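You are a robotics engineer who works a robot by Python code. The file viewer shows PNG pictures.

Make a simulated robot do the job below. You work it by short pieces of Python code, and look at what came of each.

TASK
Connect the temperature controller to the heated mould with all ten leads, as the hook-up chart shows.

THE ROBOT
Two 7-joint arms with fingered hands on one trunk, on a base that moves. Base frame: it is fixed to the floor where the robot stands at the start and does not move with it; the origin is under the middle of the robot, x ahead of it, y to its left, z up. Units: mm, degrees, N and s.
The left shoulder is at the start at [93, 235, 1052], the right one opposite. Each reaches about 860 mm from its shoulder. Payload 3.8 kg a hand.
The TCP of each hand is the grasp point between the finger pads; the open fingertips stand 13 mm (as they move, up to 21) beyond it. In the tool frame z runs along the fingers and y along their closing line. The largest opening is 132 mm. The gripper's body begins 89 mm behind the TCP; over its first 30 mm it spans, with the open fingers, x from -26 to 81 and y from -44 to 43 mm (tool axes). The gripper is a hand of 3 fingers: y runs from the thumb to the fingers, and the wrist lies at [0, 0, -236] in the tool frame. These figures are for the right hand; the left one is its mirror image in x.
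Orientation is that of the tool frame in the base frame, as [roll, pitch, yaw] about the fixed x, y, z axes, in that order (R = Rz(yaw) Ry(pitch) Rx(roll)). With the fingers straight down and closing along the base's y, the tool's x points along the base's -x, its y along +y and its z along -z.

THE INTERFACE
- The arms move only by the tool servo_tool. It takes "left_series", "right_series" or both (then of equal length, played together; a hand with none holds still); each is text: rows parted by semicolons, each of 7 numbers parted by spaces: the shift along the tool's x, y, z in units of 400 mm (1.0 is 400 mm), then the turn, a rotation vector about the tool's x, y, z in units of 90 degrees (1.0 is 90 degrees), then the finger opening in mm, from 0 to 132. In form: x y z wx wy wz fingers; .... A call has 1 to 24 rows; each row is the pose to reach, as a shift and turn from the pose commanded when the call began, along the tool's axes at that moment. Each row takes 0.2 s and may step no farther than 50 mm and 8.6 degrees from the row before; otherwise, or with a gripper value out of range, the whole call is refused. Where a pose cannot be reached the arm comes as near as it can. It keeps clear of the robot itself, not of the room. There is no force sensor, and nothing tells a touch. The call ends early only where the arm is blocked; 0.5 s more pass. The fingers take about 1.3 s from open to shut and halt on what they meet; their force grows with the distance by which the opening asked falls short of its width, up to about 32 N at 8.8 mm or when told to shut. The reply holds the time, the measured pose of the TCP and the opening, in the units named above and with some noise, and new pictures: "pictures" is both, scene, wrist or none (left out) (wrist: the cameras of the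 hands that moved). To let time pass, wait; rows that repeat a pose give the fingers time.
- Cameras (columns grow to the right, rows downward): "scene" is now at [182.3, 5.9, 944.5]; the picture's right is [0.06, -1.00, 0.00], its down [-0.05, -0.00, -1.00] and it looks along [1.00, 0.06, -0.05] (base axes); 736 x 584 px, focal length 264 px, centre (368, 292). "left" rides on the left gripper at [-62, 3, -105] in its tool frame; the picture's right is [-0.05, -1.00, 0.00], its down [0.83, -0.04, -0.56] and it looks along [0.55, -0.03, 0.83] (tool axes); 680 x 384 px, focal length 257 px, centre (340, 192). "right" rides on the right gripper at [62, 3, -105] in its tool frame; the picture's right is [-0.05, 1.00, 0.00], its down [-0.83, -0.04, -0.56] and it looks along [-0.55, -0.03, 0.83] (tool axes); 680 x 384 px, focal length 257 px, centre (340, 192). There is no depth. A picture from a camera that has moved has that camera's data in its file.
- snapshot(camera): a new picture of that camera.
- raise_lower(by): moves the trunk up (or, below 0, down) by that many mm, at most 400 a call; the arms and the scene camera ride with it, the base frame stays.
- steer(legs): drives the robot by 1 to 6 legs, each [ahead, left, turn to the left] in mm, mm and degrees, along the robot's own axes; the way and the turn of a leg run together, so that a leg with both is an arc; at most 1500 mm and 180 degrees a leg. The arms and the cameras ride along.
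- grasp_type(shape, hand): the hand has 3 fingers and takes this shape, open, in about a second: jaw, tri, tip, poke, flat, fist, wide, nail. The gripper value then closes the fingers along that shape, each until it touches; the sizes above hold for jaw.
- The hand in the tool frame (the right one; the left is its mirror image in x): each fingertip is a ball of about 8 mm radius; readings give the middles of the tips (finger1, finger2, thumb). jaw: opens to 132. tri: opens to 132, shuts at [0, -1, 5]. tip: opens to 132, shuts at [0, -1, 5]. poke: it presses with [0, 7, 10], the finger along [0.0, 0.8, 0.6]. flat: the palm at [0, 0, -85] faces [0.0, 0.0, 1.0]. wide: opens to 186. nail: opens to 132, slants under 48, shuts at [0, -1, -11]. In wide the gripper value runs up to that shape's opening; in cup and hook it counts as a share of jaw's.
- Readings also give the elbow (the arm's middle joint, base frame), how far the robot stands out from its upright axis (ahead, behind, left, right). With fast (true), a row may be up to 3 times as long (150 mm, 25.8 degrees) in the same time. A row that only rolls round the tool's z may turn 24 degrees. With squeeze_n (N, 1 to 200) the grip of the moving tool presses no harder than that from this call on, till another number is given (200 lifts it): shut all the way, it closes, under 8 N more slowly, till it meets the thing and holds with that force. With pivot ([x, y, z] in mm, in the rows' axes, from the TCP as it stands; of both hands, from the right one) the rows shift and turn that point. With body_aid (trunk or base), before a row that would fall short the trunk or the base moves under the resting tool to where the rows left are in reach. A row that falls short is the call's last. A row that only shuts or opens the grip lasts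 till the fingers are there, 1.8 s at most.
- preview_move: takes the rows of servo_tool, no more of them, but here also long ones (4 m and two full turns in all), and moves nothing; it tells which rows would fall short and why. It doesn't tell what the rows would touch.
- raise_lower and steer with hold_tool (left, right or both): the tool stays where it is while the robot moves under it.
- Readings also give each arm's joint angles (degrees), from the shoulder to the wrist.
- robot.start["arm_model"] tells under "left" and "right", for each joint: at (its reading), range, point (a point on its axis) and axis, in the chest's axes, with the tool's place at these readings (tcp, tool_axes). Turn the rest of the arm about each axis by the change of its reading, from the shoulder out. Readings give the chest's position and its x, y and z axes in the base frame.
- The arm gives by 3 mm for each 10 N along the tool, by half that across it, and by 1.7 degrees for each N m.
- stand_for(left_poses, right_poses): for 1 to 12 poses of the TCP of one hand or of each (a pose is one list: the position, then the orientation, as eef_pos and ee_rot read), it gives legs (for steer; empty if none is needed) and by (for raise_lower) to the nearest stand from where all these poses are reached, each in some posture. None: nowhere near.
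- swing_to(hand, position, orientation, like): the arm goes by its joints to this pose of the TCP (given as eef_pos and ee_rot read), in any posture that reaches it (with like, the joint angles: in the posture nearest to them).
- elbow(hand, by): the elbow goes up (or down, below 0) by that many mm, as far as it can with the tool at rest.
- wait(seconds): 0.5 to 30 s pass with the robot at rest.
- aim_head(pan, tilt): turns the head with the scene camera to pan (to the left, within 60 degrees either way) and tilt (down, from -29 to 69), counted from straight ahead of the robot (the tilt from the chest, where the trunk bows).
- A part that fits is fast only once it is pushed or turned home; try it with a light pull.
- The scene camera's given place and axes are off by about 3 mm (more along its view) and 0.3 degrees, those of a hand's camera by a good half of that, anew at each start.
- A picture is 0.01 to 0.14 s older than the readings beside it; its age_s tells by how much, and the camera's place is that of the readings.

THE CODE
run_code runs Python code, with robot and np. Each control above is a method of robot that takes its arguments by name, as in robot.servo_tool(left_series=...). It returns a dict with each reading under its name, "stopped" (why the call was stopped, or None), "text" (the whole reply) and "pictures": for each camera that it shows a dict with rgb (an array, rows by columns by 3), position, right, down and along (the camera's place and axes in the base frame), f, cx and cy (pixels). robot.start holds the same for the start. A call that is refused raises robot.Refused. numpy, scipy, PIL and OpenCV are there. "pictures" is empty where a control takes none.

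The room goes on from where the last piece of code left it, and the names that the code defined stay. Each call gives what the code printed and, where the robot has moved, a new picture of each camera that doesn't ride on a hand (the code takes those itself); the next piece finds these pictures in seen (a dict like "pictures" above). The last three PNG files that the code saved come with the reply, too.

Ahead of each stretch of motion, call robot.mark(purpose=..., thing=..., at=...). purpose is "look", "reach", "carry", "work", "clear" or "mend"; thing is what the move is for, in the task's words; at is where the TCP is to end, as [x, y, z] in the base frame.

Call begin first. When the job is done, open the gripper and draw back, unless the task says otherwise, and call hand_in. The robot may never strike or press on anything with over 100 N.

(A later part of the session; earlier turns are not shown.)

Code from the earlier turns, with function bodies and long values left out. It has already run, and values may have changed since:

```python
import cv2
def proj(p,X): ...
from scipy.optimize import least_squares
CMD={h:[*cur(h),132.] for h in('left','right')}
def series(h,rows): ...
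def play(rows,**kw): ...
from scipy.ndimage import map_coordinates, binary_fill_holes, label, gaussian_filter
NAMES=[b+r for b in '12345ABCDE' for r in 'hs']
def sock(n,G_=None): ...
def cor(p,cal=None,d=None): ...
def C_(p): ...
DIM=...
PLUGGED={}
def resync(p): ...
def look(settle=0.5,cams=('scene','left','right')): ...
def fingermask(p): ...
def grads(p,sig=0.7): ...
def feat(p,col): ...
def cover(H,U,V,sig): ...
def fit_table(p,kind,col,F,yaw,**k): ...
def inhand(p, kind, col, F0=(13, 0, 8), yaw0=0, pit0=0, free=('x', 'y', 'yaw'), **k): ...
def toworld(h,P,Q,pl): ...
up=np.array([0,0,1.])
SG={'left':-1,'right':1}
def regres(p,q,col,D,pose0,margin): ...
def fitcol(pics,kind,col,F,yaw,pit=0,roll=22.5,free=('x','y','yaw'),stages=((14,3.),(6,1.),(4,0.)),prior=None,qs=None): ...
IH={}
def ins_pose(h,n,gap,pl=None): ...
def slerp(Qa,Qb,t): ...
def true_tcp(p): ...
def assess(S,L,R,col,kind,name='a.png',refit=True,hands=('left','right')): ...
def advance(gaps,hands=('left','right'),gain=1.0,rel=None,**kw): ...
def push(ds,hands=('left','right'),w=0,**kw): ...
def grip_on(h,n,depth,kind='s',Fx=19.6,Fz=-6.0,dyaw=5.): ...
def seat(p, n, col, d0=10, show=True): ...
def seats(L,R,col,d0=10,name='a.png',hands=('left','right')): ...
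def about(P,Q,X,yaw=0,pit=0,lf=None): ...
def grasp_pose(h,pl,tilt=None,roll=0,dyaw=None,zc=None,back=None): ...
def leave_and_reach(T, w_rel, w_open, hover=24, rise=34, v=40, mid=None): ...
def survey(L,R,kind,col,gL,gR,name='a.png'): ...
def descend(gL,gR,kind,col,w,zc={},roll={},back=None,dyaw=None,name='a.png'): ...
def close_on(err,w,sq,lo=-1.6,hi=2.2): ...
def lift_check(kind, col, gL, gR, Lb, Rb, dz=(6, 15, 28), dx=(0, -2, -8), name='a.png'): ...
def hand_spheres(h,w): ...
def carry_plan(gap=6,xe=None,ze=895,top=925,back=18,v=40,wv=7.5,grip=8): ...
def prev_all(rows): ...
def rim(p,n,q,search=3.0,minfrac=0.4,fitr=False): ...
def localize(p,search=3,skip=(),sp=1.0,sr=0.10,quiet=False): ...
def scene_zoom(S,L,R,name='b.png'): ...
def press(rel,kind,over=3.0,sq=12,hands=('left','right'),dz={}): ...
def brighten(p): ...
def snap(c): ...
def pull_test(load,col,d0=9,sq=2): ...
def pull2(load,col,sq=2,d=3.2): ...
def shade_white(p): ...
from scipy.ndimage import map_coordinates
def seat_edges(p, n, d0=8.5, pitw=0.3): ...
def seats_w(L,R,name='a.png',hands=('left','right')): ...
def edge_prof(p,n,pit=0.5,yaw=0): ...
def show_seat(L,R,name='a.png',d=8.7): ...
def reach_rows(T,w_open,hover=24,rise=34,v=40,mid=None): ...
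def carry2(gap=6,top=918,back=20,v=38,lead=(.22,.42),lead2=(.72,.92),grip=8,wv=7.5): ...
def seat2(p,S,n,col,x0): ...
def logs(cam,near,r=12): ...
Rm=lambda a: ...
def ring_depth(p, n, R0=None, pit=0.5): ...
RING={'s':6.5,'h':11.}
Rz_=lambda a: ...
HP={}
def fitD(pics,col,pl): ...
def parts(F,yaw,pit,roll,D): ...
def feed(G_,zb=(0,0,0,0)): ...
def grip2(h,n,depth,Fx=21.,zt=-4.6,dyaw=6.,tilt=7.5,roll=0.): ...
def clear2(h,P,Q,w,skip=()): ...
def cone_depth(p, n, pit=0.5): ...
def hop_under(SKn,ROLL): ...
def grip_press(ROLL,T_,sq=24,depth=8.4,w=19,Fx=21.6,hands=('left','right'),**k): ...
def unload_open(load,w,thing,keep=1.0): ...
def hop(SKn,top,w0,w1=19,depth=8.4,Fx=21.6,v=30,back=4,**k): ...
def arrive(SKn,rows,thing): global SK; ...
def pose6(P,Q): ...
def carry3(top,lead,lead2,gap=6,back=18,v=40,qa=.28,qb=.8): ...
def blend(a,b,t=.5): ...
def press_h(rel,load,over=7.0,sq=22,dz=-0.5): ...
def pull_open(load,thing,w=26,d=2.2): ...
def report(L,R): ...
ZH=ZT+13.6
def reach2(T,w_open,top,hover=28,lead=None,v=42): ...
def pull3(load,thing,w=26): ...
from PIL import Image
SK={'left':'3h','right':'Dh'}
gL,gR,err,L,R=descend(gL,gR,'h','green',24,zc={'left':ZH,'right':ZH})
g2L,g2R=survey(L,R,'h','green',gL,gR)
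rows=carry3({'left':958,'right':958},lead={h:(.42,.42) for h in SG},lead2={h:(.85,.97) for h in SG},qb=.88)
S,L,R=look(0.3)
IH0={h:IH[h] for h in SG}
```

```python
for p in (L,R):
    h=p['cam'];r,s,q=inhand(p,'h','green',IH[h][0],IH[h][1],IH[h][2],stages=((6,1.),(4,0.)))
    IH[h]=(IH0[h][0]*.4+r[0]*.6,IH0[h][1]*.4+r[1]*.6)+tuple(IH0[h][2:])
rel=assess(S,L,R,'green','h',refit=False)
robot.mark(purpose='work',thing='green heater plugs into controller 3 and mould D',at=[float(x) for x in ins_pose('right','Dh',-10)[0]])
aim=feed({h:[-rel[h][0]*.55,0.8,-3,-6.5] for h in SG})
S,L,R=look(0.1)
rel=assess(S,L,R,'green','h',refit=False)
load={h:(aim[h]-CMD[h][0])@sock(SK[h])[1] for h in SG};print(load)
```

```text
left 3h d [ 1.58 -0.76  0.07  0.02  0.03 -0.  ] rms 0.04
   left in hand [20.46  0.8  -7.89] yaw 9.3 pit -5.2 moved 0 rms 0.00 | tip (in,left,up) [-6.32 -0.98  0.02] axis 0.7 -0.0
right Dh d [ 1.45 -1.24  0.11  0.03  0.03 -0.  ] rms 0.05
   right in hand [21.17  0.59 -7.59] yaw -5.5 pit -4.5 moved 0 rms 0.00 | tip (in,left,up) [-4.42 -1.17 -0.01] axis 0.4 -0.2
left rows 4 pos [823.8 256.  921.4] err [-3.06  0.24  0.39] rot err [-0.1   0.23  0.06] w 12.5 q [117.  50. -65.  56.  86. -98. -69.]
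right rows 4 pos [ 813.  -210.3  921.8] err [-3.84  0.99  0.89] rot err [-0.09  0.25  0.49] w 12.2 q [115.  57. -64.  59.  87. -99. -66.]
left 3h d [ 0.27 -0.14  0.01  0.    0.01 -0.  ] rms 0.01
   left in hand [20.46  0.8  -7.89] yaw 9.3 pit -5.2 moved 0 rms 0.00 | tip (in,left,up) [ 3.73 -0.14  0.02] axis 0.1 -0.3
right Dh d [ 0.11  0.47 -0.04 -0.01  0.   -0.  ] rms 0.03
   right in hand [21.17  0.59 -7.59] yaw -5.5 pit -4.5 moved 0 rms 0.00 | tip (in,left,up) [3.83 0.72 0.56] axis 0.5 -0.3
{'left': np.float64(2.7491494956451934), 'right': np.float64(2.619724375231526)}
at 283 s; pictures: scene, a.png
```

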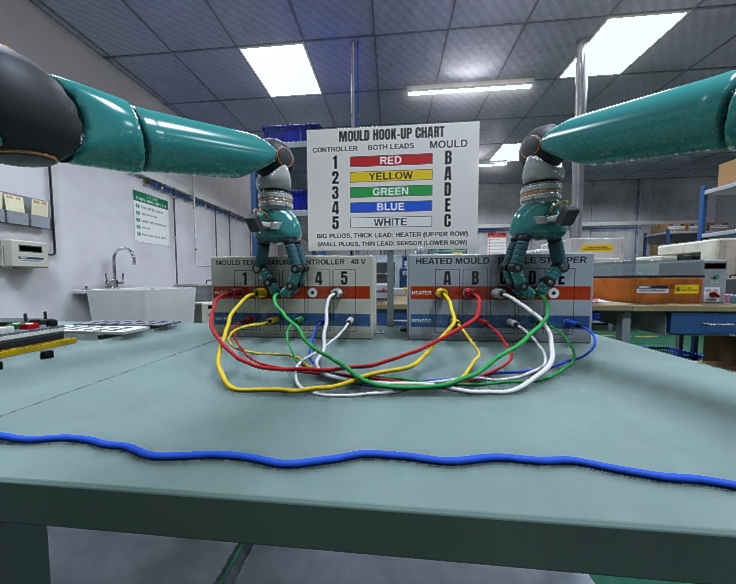

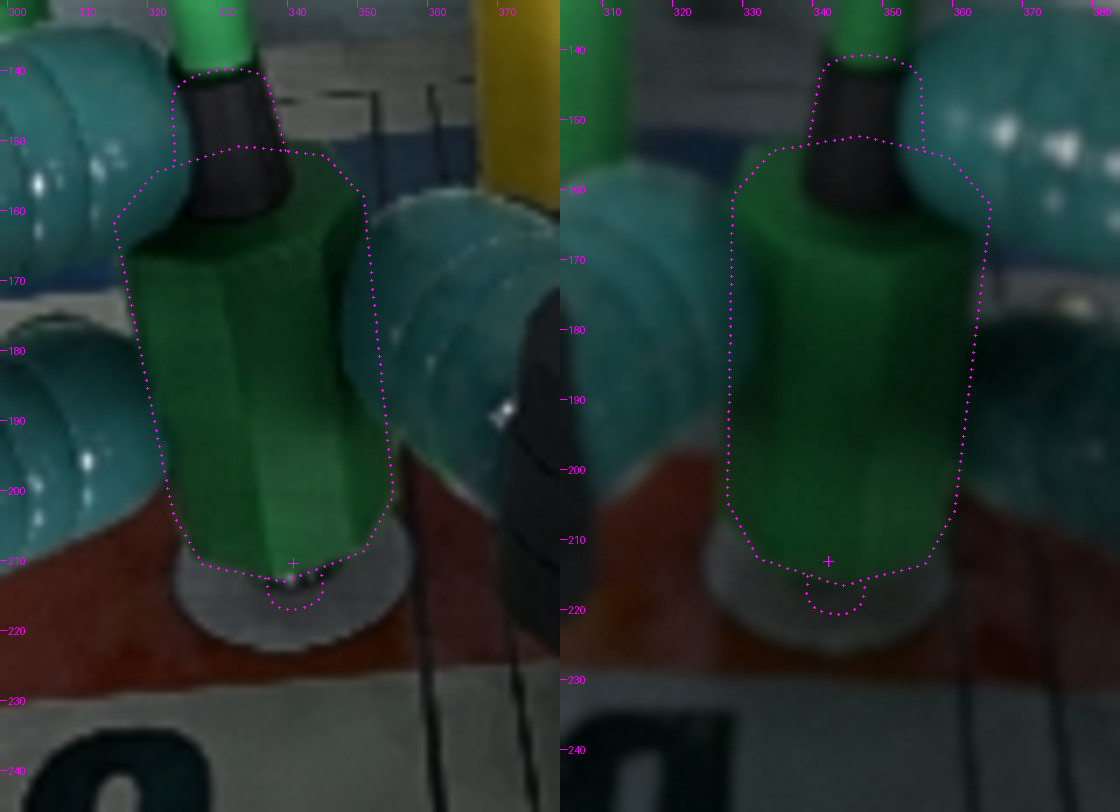

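```python
S,L,R,load,dep=press_h(rel,load,over=7.4,sq=24,dz=0)
```

```text
left rows 5 pos [831.6 254.2 922.4] err [-4.32 -1.2   1.23] rot err [ 0.    0.45 -0.18] w 12.1 q [118.  47. -65.  50.  85. -98. -72.]
right rows 5 pos [ 820.1 -212.1  921.8] err [-5.98 -0.84  0.38] rot err [-0.07  0.48  0.12] w 12.3 q [116.  54. -64.  54.  86. -99. -69.]
no rings
   3h (array([10.8,  7.9,  6.8]), array([0.44, 0.28, 0.63], dtype=float32))
no rings
   Dh (array([11.5, 11.5,  8.7]), array([0.7 , 0.44, 0.87], dtype=float32))
load {'left': np.float64(8.288629938445254), 'right': np.float64(8.287793303418498)} depth {'left': array([10.3,  8.4]), 'right': array([10.6, 10.3])} {'left': {'panel': 2.8}, 'right': {'panel': 2.6}}
at 284 s; pictures: scene, a.png
```

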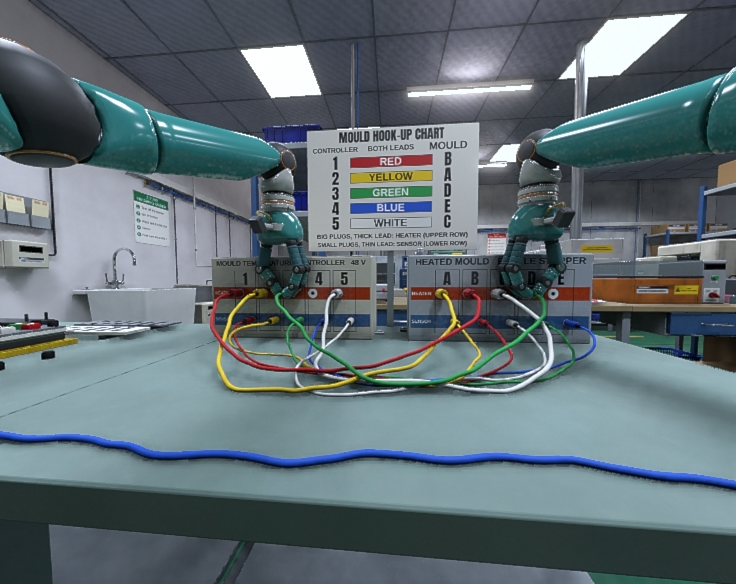

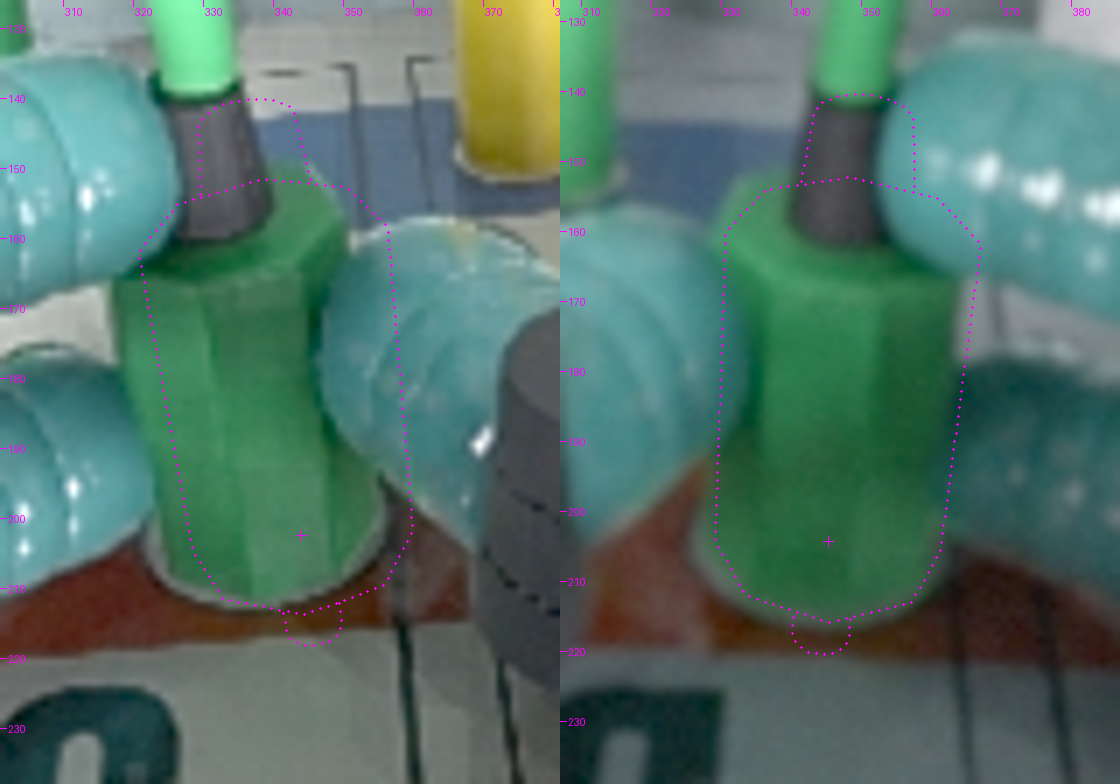

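```python
print(NAMES, DIM)
def rect(p,n0,a=(-130,130),b=(-80,70),res=0.25):
    X,nr,lf=sock(n0);q=C_(p);u=np.arange(a[1],a[0],-res);v=np.arange(b[1],b[0],-res)
    P=X+u[None,:,None]*lf+v[:,None,None]*up
    U=proj(q,P.reshape(-1,3)).reshape(len(v),len(u),2)-.5
    return cv2.remap(p['rgb'],U[...,0].astype(np.float32),U[...,1].astype(np.float32),cv2.INTER_CUBIC)
Image.fromarray(np.clip((np.vstack([rect(L,'3h'),rect(R,'Dh')])/255.)**.6*300,0,255).astype(np.uint8)).save('a.png')
```

```text
['1h', '1s', '2h', '2s', '3h', '3s', '4h', '4s', '5h', '5s', 'Ah', 'As', 'Bh', 'Bs', 'Ch', 'Cs', 'Dh', 'Ds', 'Eh', 'Es'] {'s': {'L': 27.0, 'r': 5.55, 'pin': 13.0, 'rp': 1.5, 'cl': 10.3, 'c0': 4.0, 'c1': 2.4, 'n': 20}, 'h': {'L': 27.0, 'r': 8.6, 'pin': 10.0, 'rp': 2.25, 'cl': 9.0, 'c0': 4.2, 'c1': 3.2, 'n': 8}}
at 284 s; pictures: a.png
```

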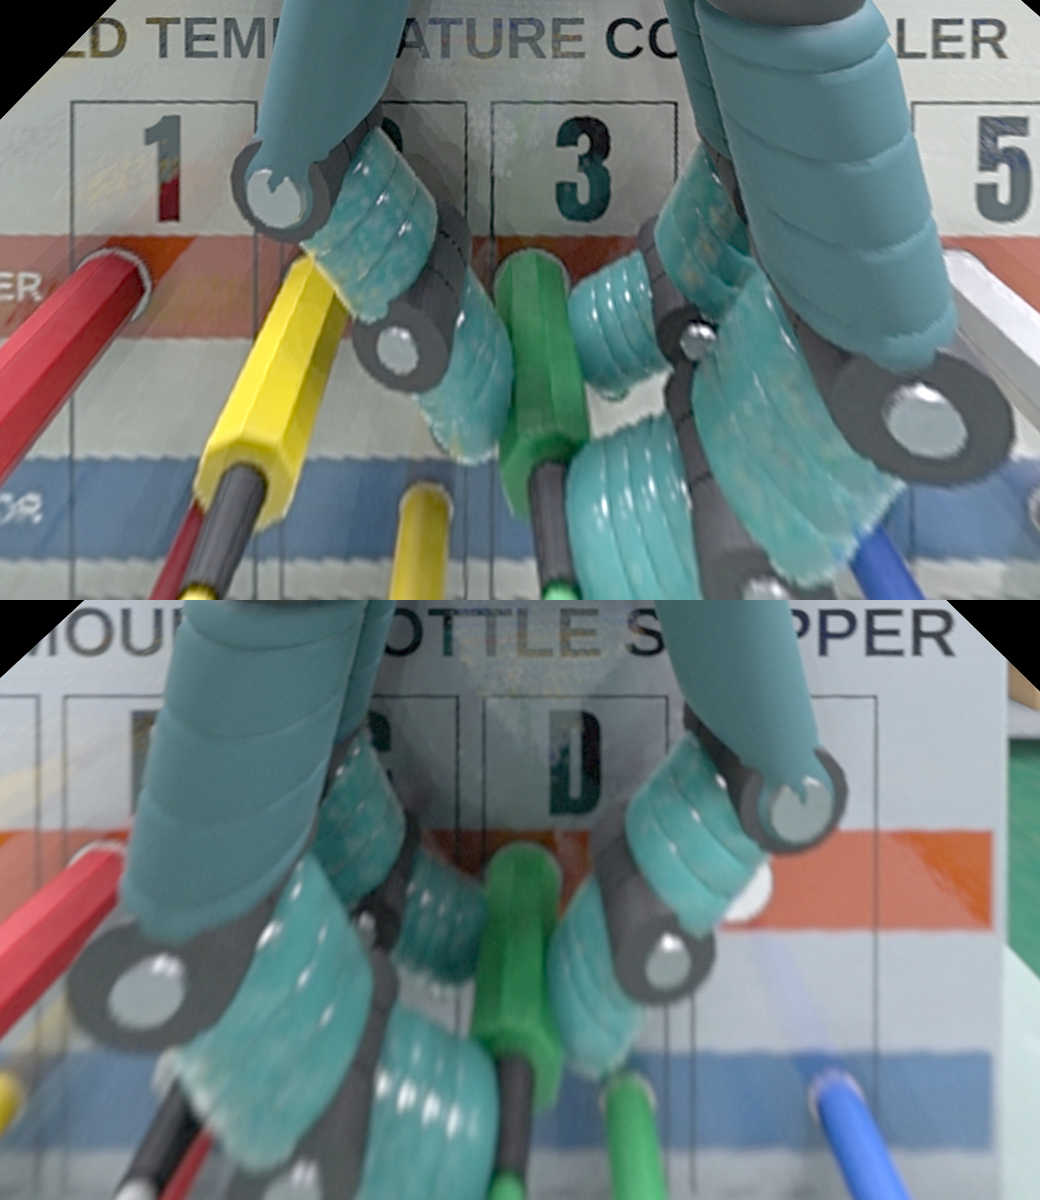

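```python
def arc(p,n,q,search=3.5,minpts=14):
    # thin visible rim of an occupied socket: ridge of low saturation / high brightness on the side that faces the camera
    X,nr,lf=sock(n);r0=RING[n[1]]-0.45
    if (X-q['position'])@q['along']<40: return None
    c=proj(q,X);hh,ww=p['rgb'].shape[:2]
    if not(10<c[0]<ww-10 and 10<c[1]<hh-10): return None
    if 'rg' not in p: p['rg']=gaussian_filter(np.log(p['rgb'].astype(np.float32).min(-1)+6),.5)
    v=q['position']-X;t0=np.arctan2(v[2],v@lf);th=t0+np.radians(np.arange(-80,81,5));E=np.outer(np.cos(th),lf)+np.outer(np.sin(th),up)
    g=np.arange(-search,search+.01,.1);A,B=np.meshgrid(g,g,indexing='ij');Cc=X+A[...,None]*lf+B[...,None]*up
    def s(r):
        uv=proj(q,(Cc[:,:,None,:]+E*r).reshape(-1,3));return map_coordinates(p['rg'],[uv[:,1]-.5,uv[:,0]-.5],order=1).reshape(len(g),len(g),len(th))
    m=s(r0);e=np.minimum(m-s(r0+1.2),m-s(r0-1.2));sc=np.clip(e,-.1,.5).mean(-1);i,j=np.unravel_index(sc.argmax(),sc.shape)
    ok=(e[i,j]>.12).sum()
    if ok<minpts or min(i,j)==0 or max(i,j)==len(g)-1: return None
    return proj(q,Cc[i,j]),0.5*ok/len(th),np.array([g[i],g[j]]),ok
for p in(L,R):
    RING.update({'s':6.57,'h':9.58} if p['cam']=='left' else {'s':6.72,'h':9.72})
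    q=cor(p,None,np.zeros(6))
    print(p['cam'],{n:(np.round(r[2],1),r[3]) for n in NAMES for r in[arc(p,n,q,4.5)] if r})
```

```text
left {'1h': (array([-1.7, -1.7]), np.int64(33)), '2s': (array([-2.7, -2.1]), np.int64(31)), '3h': (array([-3. , -2.2]), np.int64(31))}
right {'Ah': (array([ 1. , -0.5]), np.int64(31)), 'Dh': (array([-0.7, -0.7]), np.int64(27)), 'Ds': (array([-0.9, -0.8]), np.int64(14)), 'Es': (array([-1.1, -0.6]), np.int64(18))}
at 284 s; pictures: none, as the robot has not moved
```

```python
_localize0=localize
def localize(p,search=3,skip=(),sp=1.0,sr=0.10,quiet=False):
    RING.update({'s':6.57,'h':9.58} if p['cam']=='left' else {'s':6.72,'h':9.72})
    lt={k:p[k] for k in('position','right','down','along','f','cx','cy','cam')};d=np.zeros(6)
    if p['cam']=='scene': p['d']=d;return
    for it in range(2):
        q=cor(lt,None,d);o={}
        for n in NAMES:
            r=None if n in PLUGGED else rim(p,n,q,search if it==0 else 1.5)
            if not r and (n in PLUGGED or n in SK.values()): r=arc(p,n,q,4.5 if it==0 else 1.5,minpts=17)
            if r: o[n]=r
        if not o: print('no rings');break
        X=np.array([sock(n)[0] for n in o]);U=np.array([r[0] for r in o.values()]);wt=np.array([r[1] for r in o.values()])[:,None]
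        f=lambda d:np.r_[((proj(cor(lt,None,d),X)-U)*wt).ravel()/0.2,d/np.array([sp]*3+[sr]*3)]
        d=least_squares(f,d,loss='soft_l1',f_scale=2).x
    p['d']=d
    if o and not quiet: print(p['cam'],' '.join(o),'d',d,'rms %.2f'%np.sqrt(((proj(cor(lt,None,d),X)-U)**2).mean()))
aimP={h:CMD[h][0]+sock(SK[h])[1]*load[h] for h in SG}
show_seat(L,R,d=10.5);report(L,R)
load={h:(aimP[h]-CMD[h][0])@sock(SK[h])[1] for h in SG};print(load)
```

```text
left 1h 2s 3h d [ 2.8   0.99 -0.02 -0.    0.04 -0.02] rms 0.23
   3h (array([11.4, 12.1,  8.9]), array([1.21, 0.64, 1.73], dtype=float32))
right Ah Dh Es d [ 0.64  0.47  0.89  0.   -0.03 -0.01] rms 0.20
   Dh (array([12. ,  9.7,  9.4]), array([0.83, 0.41, 0.92], dtype=float32))
3h tcp in/left/up [-19.8   2.7   6.5] tilt 4.4 cone [11.3 10.4]
Dh tcp in/left/up [-20.6  -2.8   6.7] tilt 3.7 cone [11.2 11. ]
{'left': np.float64(7.204015550625788), 'right': np.float64(7.404878555522949)}
at 284 s; pictures: a.png
```

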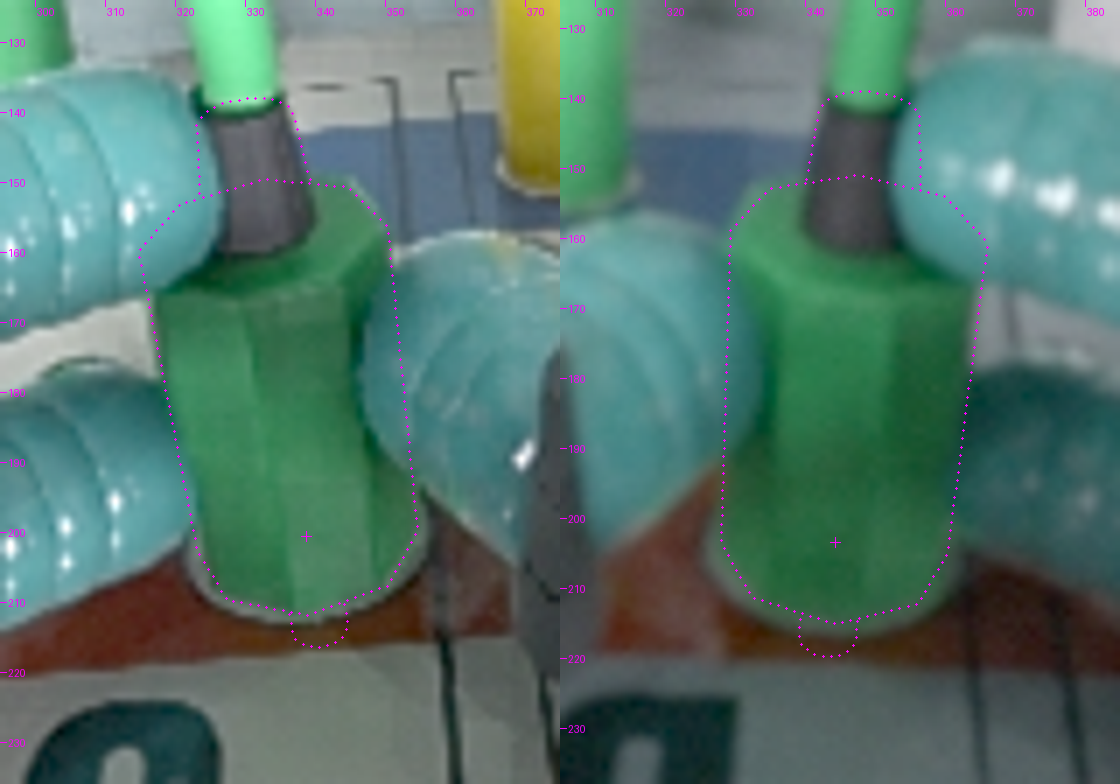

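```python
S,L,R=pull3(load,'green heater')
```

```text
left rows 2 pos [831.2 253.7 922.5] err [-2.78 -2.09  1.06] rot err [ 0.09 -0.57 -0.02] w 11.3 q [118.  48. -65.  52.  85. -98. -70.]
right rows 2 pos [ 820.1 -212.   922.3] err [-3.68 -0.37  0.57] rot err [-0.14 -0.49 -0.17] w 11.1 q [115.  55. -64.  56.  86. -99. -68.]
left rows 2 pos [830.  255.2 922.4] err [ 0.22 -0.68  0.96] rot err [ 0.06 -0.77 -0.02] w 12.5 q [117.  49. -64.  54.  85. -98. -70.]
right rows 2 pos [ 820.1 -211.7  922.2] err [ 0.52 -0.15  0.47] rot err [-0.13 -0.69 -0.17] w 12.7 q [115.  56. -64.  57.  86. -99. -68.]
under pull
3h tcp in/left/up [-21.6   2.8   6.8] tilt 5.2 cone [10.8 10. ]
Dh tcp in/left/up [-20.7  -2.6   7.1] tilt 4.4 cone [10.8 10.6]
left rows 1 pos [828.7 255.5 920.7] err [-1.04 -0.43 -1.12] rot err [0.11 0.2  0.04] w 25.7 q [117.  49. -64.  54.  85. -98. -70.]
right rows 1 pos [ 820.5 -211.7  921.6] err [-0.73 -0.35 -0.45] rot err [ 0.04  0.03 -0.13] w 24.1 q [115.  56. -64.  57.  86. -99. -67.]
let go
left 1h 2s 3h d [ 0.94 -0.54 -0.6   0.04  0.03 -0.  ] rms 0.25
   3h (array([11.8,  9.3,  8.6]), array([1.16, 0.72, 1.76], dtype=float32))
right Ah Dh Es d [ 0.07  1.25  1.24 -0.02 -0.08 -0.02] rms 0.25
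   Dh (array([12.1,  9.3,  8.9]), array([0.81, 0.55, 0.93], dtype=float32))
3h tcp in/left/up [-21.9   3.1   5.4] tilt 5.0 cone [10.7 10.1]
Dh tcp in/left/up [-20.2  -2.4   6.5] tilt 4.5 cone [10.8 10.6]
at 287 s; pictures: scene, a.png
```

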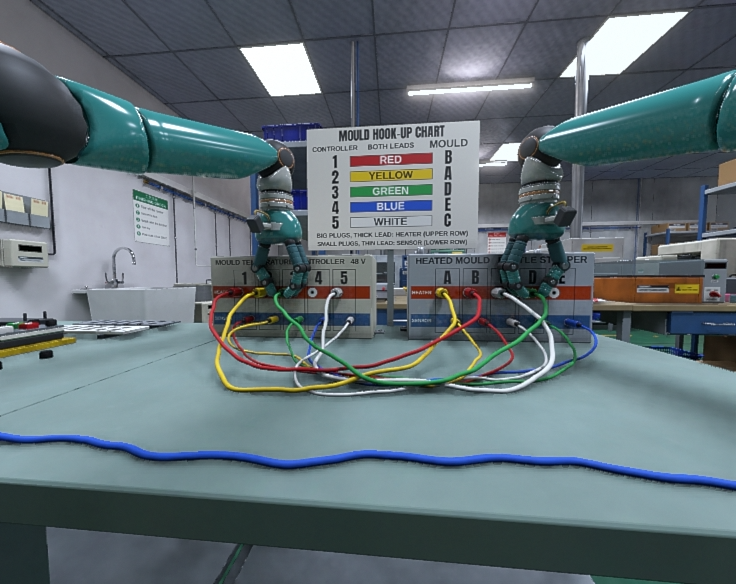

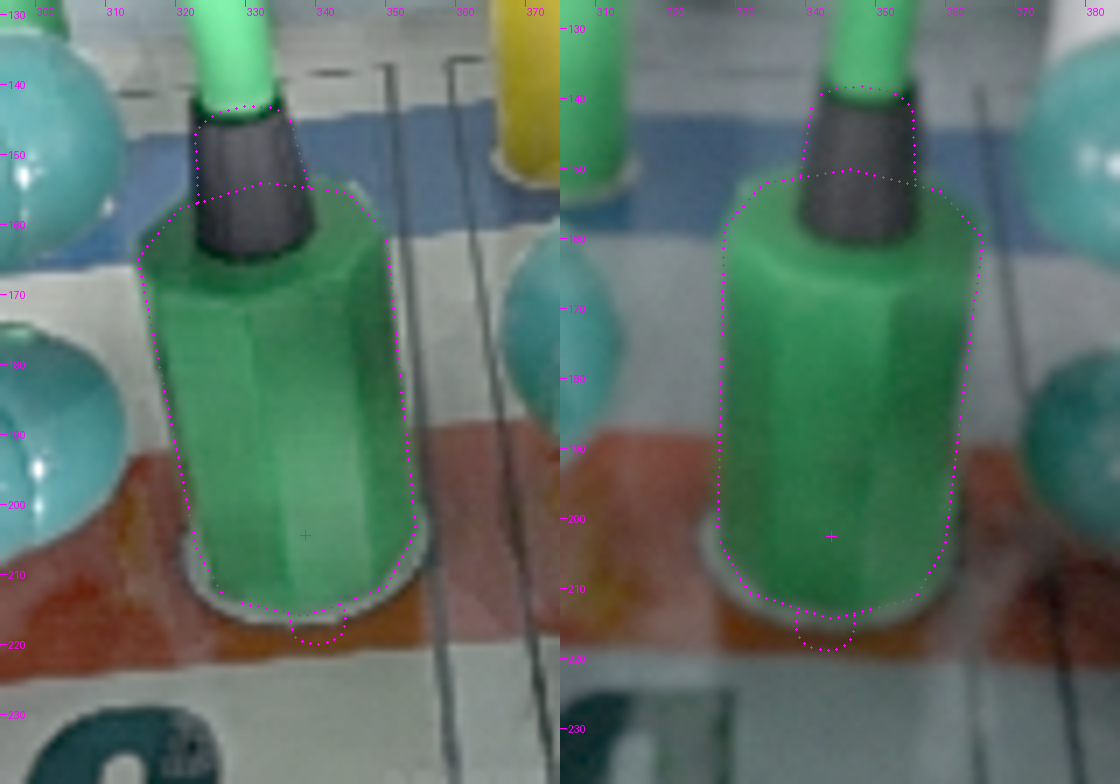

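```python
PLUGGED.update({'3h':'green','Dh':'green'})
gL,gR=HP['blue'][:2]
T={'left':grasp_pose('left',gL,zc=ZH),'right':grasp_pose('right',gR,zc=ZH)}
rows=reach2(T,24,{'left':958,'right':958},lead={'left':(.5,.42),'right':(.5,.5)})
prev_all(rows)
```

```text
left [[827, 256, 928], [822, 256, 937], [811, 257, 950], [794, 257, 955], [773, 262, 955], [747, 273, 954], [719, 287, 953], [689, 303, 952], [661, 320, 951], [635, 334, 948], [608, 351, 939], [582, 368, 926], [559, 384, 912], [540, 397, 899], [525, 407, 887], [515, 413, 878], [507, 417, 869], [502, 420, 862]]
right [[820, -211, 930], [815, -211, 938], [803, -211, 950], [786, -211, 955], [765, -214, 955], [739, -220, 954], [710, -228, 953], [680, -238, 952], [651, -246, 951], [625, -253, 948], [597, -260, 939], [571, -267, 926], [548, -273, 912], [528, -278, 899], [513, -281, 887], [503, -284, 878], [495, -286, 869], [490, -287, 862]]
{'lpanel': 7.0, 'l2h': 11.0, 'l3h': 4.1, 'rpanel': 3.9, 'rDh': 4.5}
every row is in reach
at 287 s; pictures: scene
```

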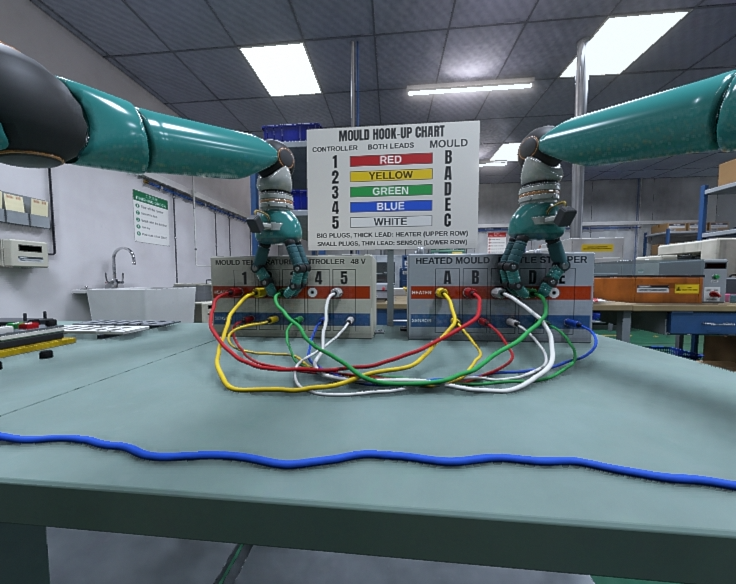

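```python
robot.mark(purpose='reach',thing='blue heater lead: both plugs',at=[float(x) for x in T['right'][0]])
play(rows,squeeze_n=200)
S,L,R=look(0.3)
gL,gR=survey(L,R,'h','blue',gL,gR)
Image.fromarray(np.vstack([L['rgb'],R['rgb']])).resize((1360,1536),Image.LANCZOS).save('b.png')
```

```text
left rows 18 pos [502.1 419.2 861.1] err [ 0.36 -0.77 -1.1 ] rot err [-0.22 -0.17 -0.28] w 24.0 q [ 93. 114. -63. 136. 100. -81.  40.]
right rows 18 pos [ 484.9 -286.3  860.3] err [-4.77  1.13 -1.9 ] rot err [ 0.01 -0.2   0.13] w 22.6 q [ 94. 111. -61. 141. 100. -83.  52.]
left [502.74 439.91 829.1 ] 89.1 rms 0.10 | right [ 488.31 -308.21  829.1 ] -91.1 rms 0.10
at 291 s; pictures: scene, a.png, b.png
```

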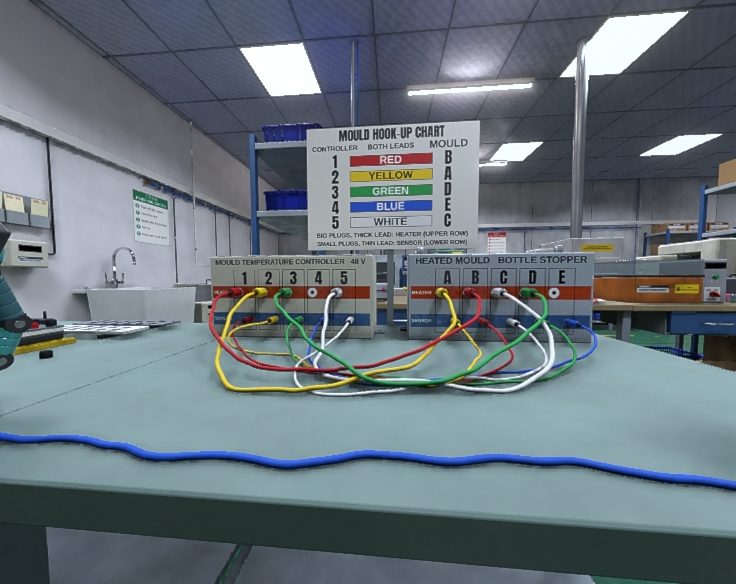

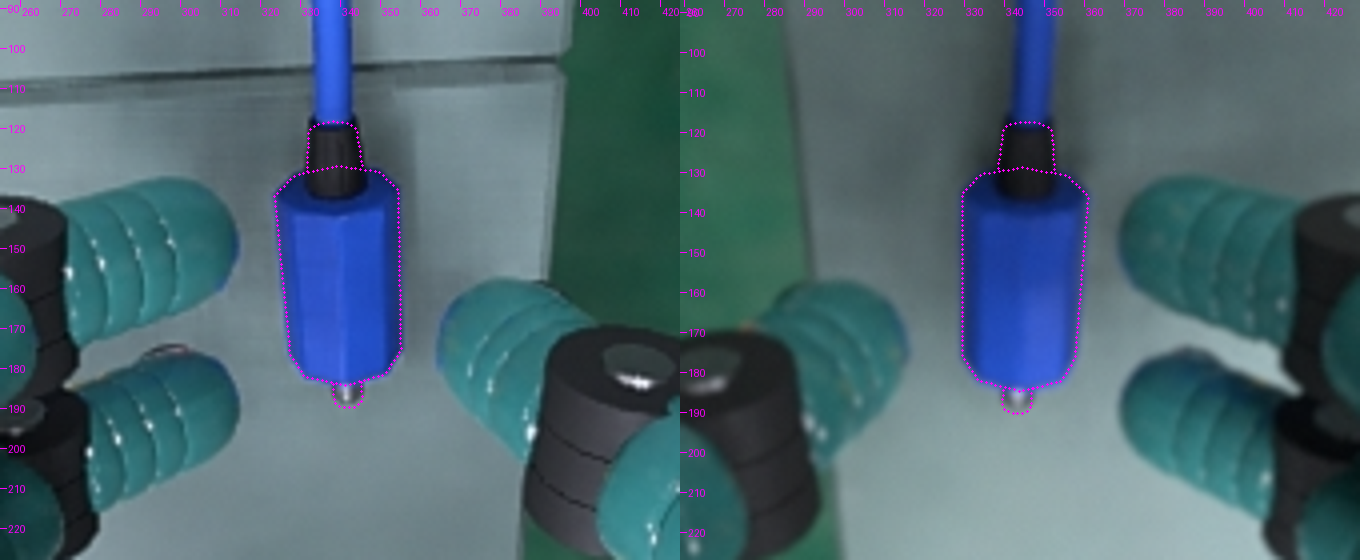

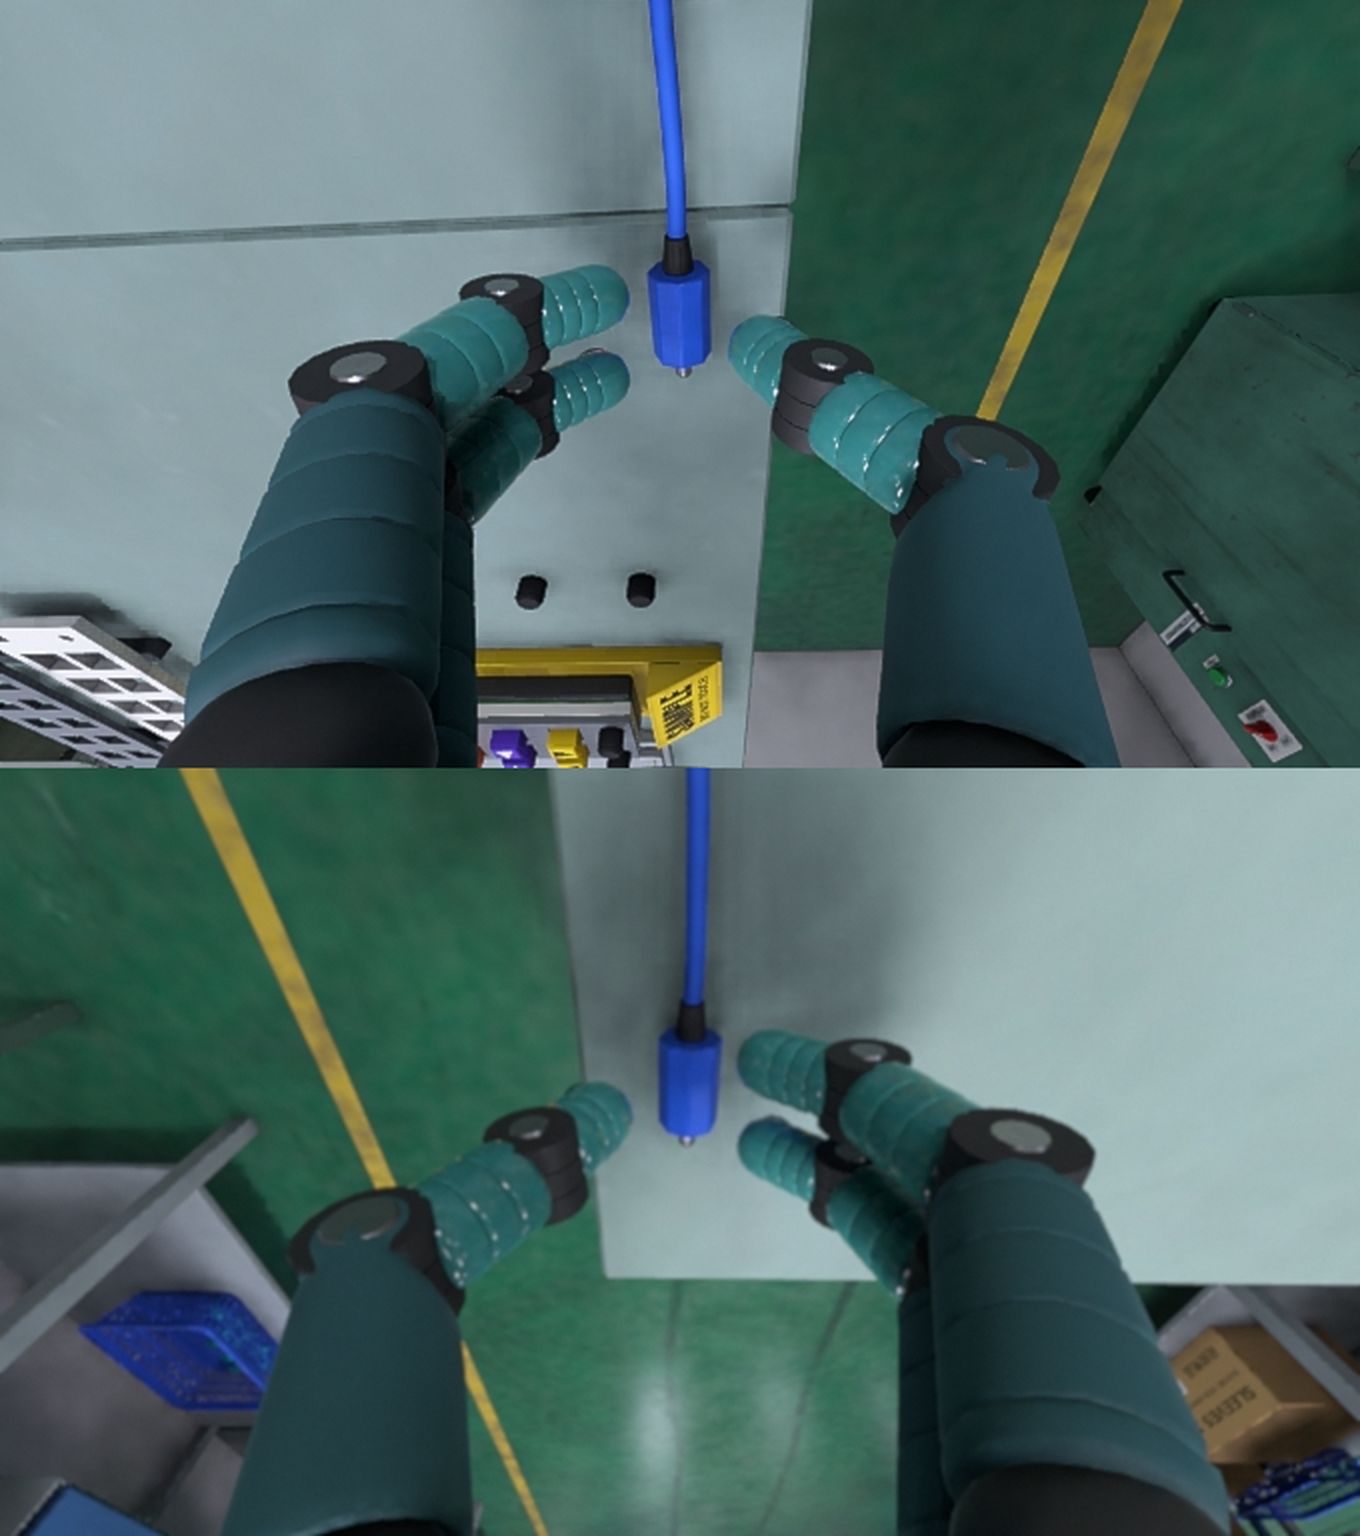

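```python
SK={'left':'4h','right':'Eh'}
tr={h:[(grasp_pose(h,g,zc=ZH)[0],grasp_pose(h,g,zc=ZH)[1],24)] for h,g in(('left',gL),('right',gR))}
t=robot.preview_move(**{h+'_series':series(h,r) for h,r in tr.items()})['text'];print(t[:300])
if 'every row is in reach' in t:
    gL,gR,err,L,R=descend(gL,gR,'h','blue',24,zc={'left':ZH,'right':ZH})
```

```text
every row is in reach
left fingertips at the last pose, as now bent (base frame): [[521.0, 407.0, 830.0], [523.0, 431.0, 832.0], [481.0, 423.0, 832.0]]
right fingertips at the last pose, as now bent (base frame): [[510.0, -276.0, 828.0], [511.0, -300.0, 830.0], [468.0, -290.0, 831.0]]
left rows 4 pos [502.1 418.8 836.2] err [-0.27 -0.61  2.  ] rot err [-0.21 -0.08  0.04] w 24.0 q [ 90. 113. -65. 136.  96. -78.  44.]
right rows 4 pos [ 489.3 -289.1  836.1] err [ 0.61 -1.39  1.9 ] rot err [ 0.09  0.3  -0.08] w 22.6 q [ 91. 109. -63. 140.  96. -81.  54.]
left [502.39 441.44 829.1 ] 88.8 rms 0.10 | right [ 487.53 -308.95  829.1 ] -91.5 rms 0.11
   left to go: along 1.1 across 0.5 up -1.2
   right to go: along 0.4 across -1.2 up -2.6
at 292 s; pictures: scene, a.png
```

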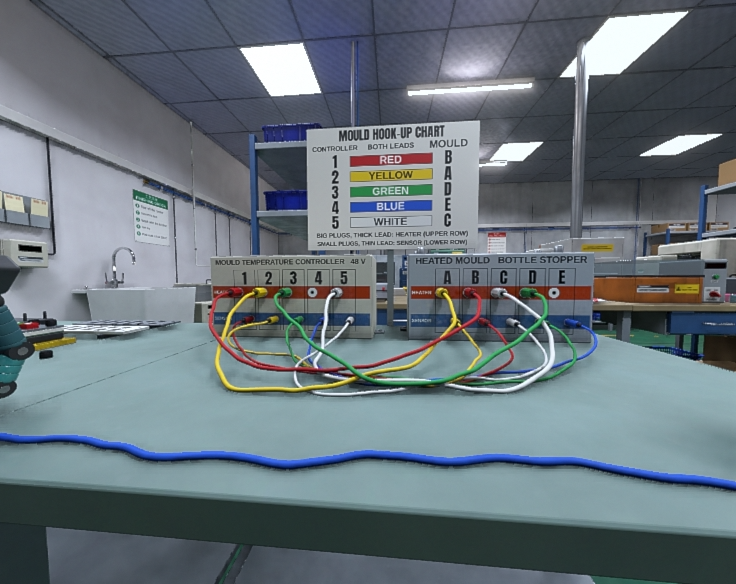

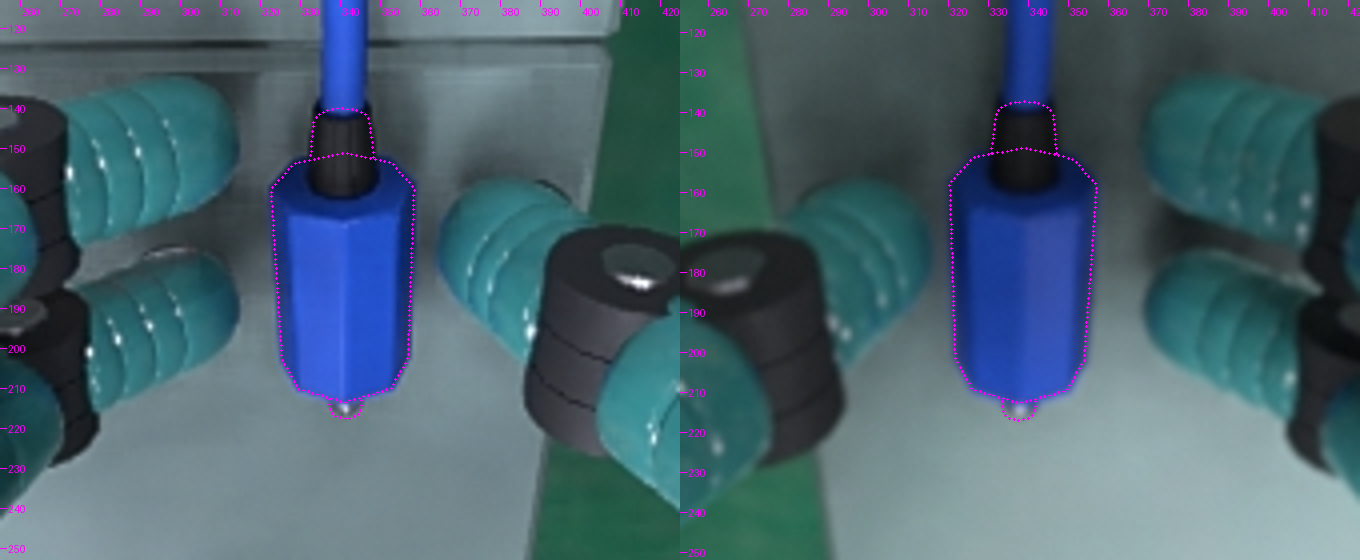

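```python
close_on({h:(e[0],e[1],0,e[3],e[4]) for h,e in err.items()},24,16,lo=-1.0,hi=2.2)
S,L,R=look(0.2)
g2L,g2R=survey(L,R,'h','blue',gL,gR)
```

```text
left rows 1 pos [502.  419.  836.3] err [-0.37 -0.84  0.92] rot err [-0.09 -0.08 -0.03] w 12.0 q [ 90. 113. -65. 136.  96. -78.  43.]
right rows 1 pos [ 487.9 -287.5  835.8] err [-1.32  0.6  -1.04] rot err [-0.01 -0.05 -0.12] w 10.6 q [ 91. 109. -63. 140.  96. -81.  54.]
left [501.96 441.76 829.1 ] 93.9 rms 0.09 | right [ 488.11 -309.67  829.1 ] -96.6 rms 0.08
at 293 s; pictures: scene, a.png
```

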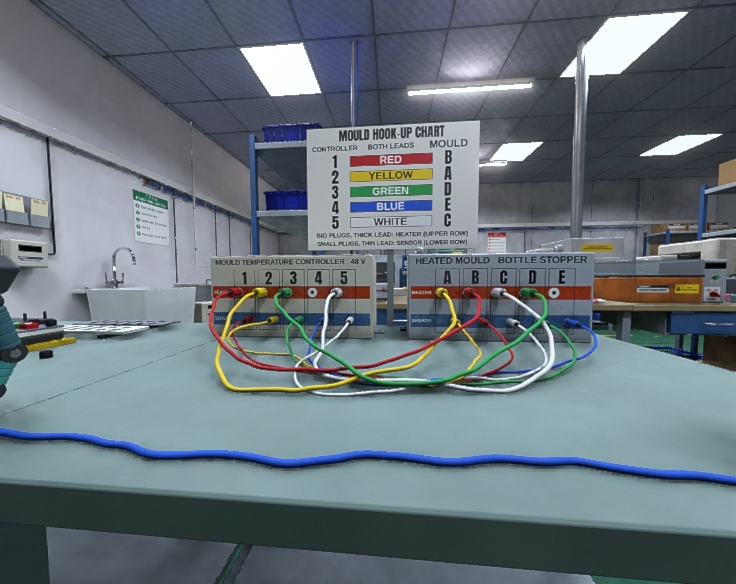

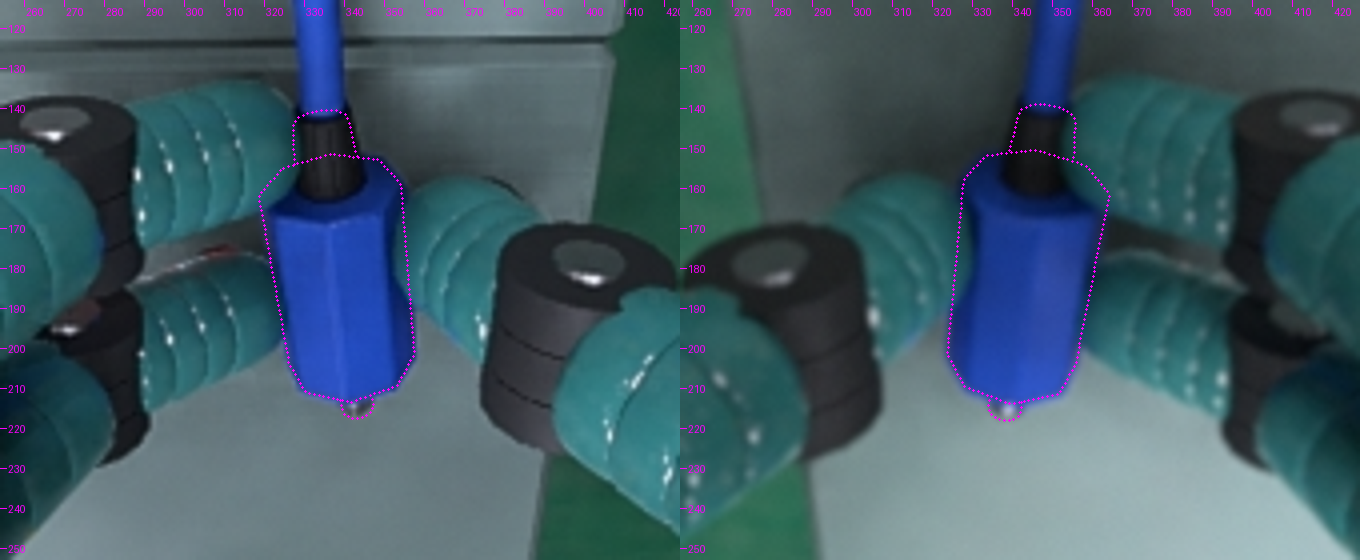

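```python
robot.mark(purpose='carry',thing='blue heater lead to controller 4 and mould E',at=[float(x) for x in sock('Eh')[0]-sock('Eh')[1]*36+up*5])
S,L,R=lift_check('h','blue',g2L,g2R,L,R,dz=(9,20,34),dx=(0,2,8))
rows=carry3({'left':958,'right':955},lead={h:(.42,.45) for h in SG},lead2={h:(.85,.97) for h in SG},qb=.9)
prev_all(rows)
```

```text
left on bench, in hand [20.98  2.17 -8.21] 8.8 -4.8
right on bench, in hand [20.58 -1.62 -9.16] -9.4 -4.9
left rows 3 pos [508.9 421.6 870. ] err [-1.38  1.55  0.51] rot err [-0.07  0.22  0.1 ] w 11.3 q [ 93. 113. -61. 133. 102. -84.  41.]
right rows 3 pos [ 496.2 -289.   869.4] err [-0.55 -0.68 -1.05] rot err [ 0.01 -0.07  0.01] w 9.7 q [ 94. 110. -59. 138. 102. -86.  52.]
[[-11.9, 13.7, 5.9], [11.9, 14.2, 5.3], [-0.1, -14.2, 4.1]] [[12.5, 12.3, 4.7], [-11.5, 14.9, 6.8], [0.2, -12.4, 4.3]]
left lifted [20.99  1.87 -8.21] 8.9 -4.8 rms 0.09
right lifted [20.32 -0.97 -9.16] -8.9 -4.9 rms 0.11
left [[526, 407, 885], [546, 391, 902], [567, 374, 920], [588, 357, 937], [609, 339, 951], [629, 323, 957], [647, 306, 959], [663, 288, 960], [678, 271, 961], [692, 254, 963], [706, 239, 963], [720, 226, 964], [734, 216, 964], [750, 210, 964], [769, 206, 955], [788, 204, 937], [798, 203, 929], [806, 203, 925], [811, 203, 922], [813, 203, 921]]
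right [[514, -286, 884], [534, -285, 901], [555, -283, 919], [577, -280, 936], [598, -278, 949], [618, -276, 955], [636, -274, 957], [652, -272, 958], [668, -270, 960], [682, -268, 961], [696, -266, 961], [710, -265, 962], [725, -264, 962], [741, -263, 962], [760, -263, 954], [779, -262, 938], [790, -262, 930], [797, -262, 926], [802, -262, 923], [804, -263, 922]]
{'lpanel': 19.5, 'rpanel': 18.8} span [693, 675, 656, 637, 617, 599, 580, 560, 540, 522, 505, 491, 480, 473, 468, 466, 465, 465, 465, 465]
every row is in reach
at 295 s; pictures: scene, a.png
```

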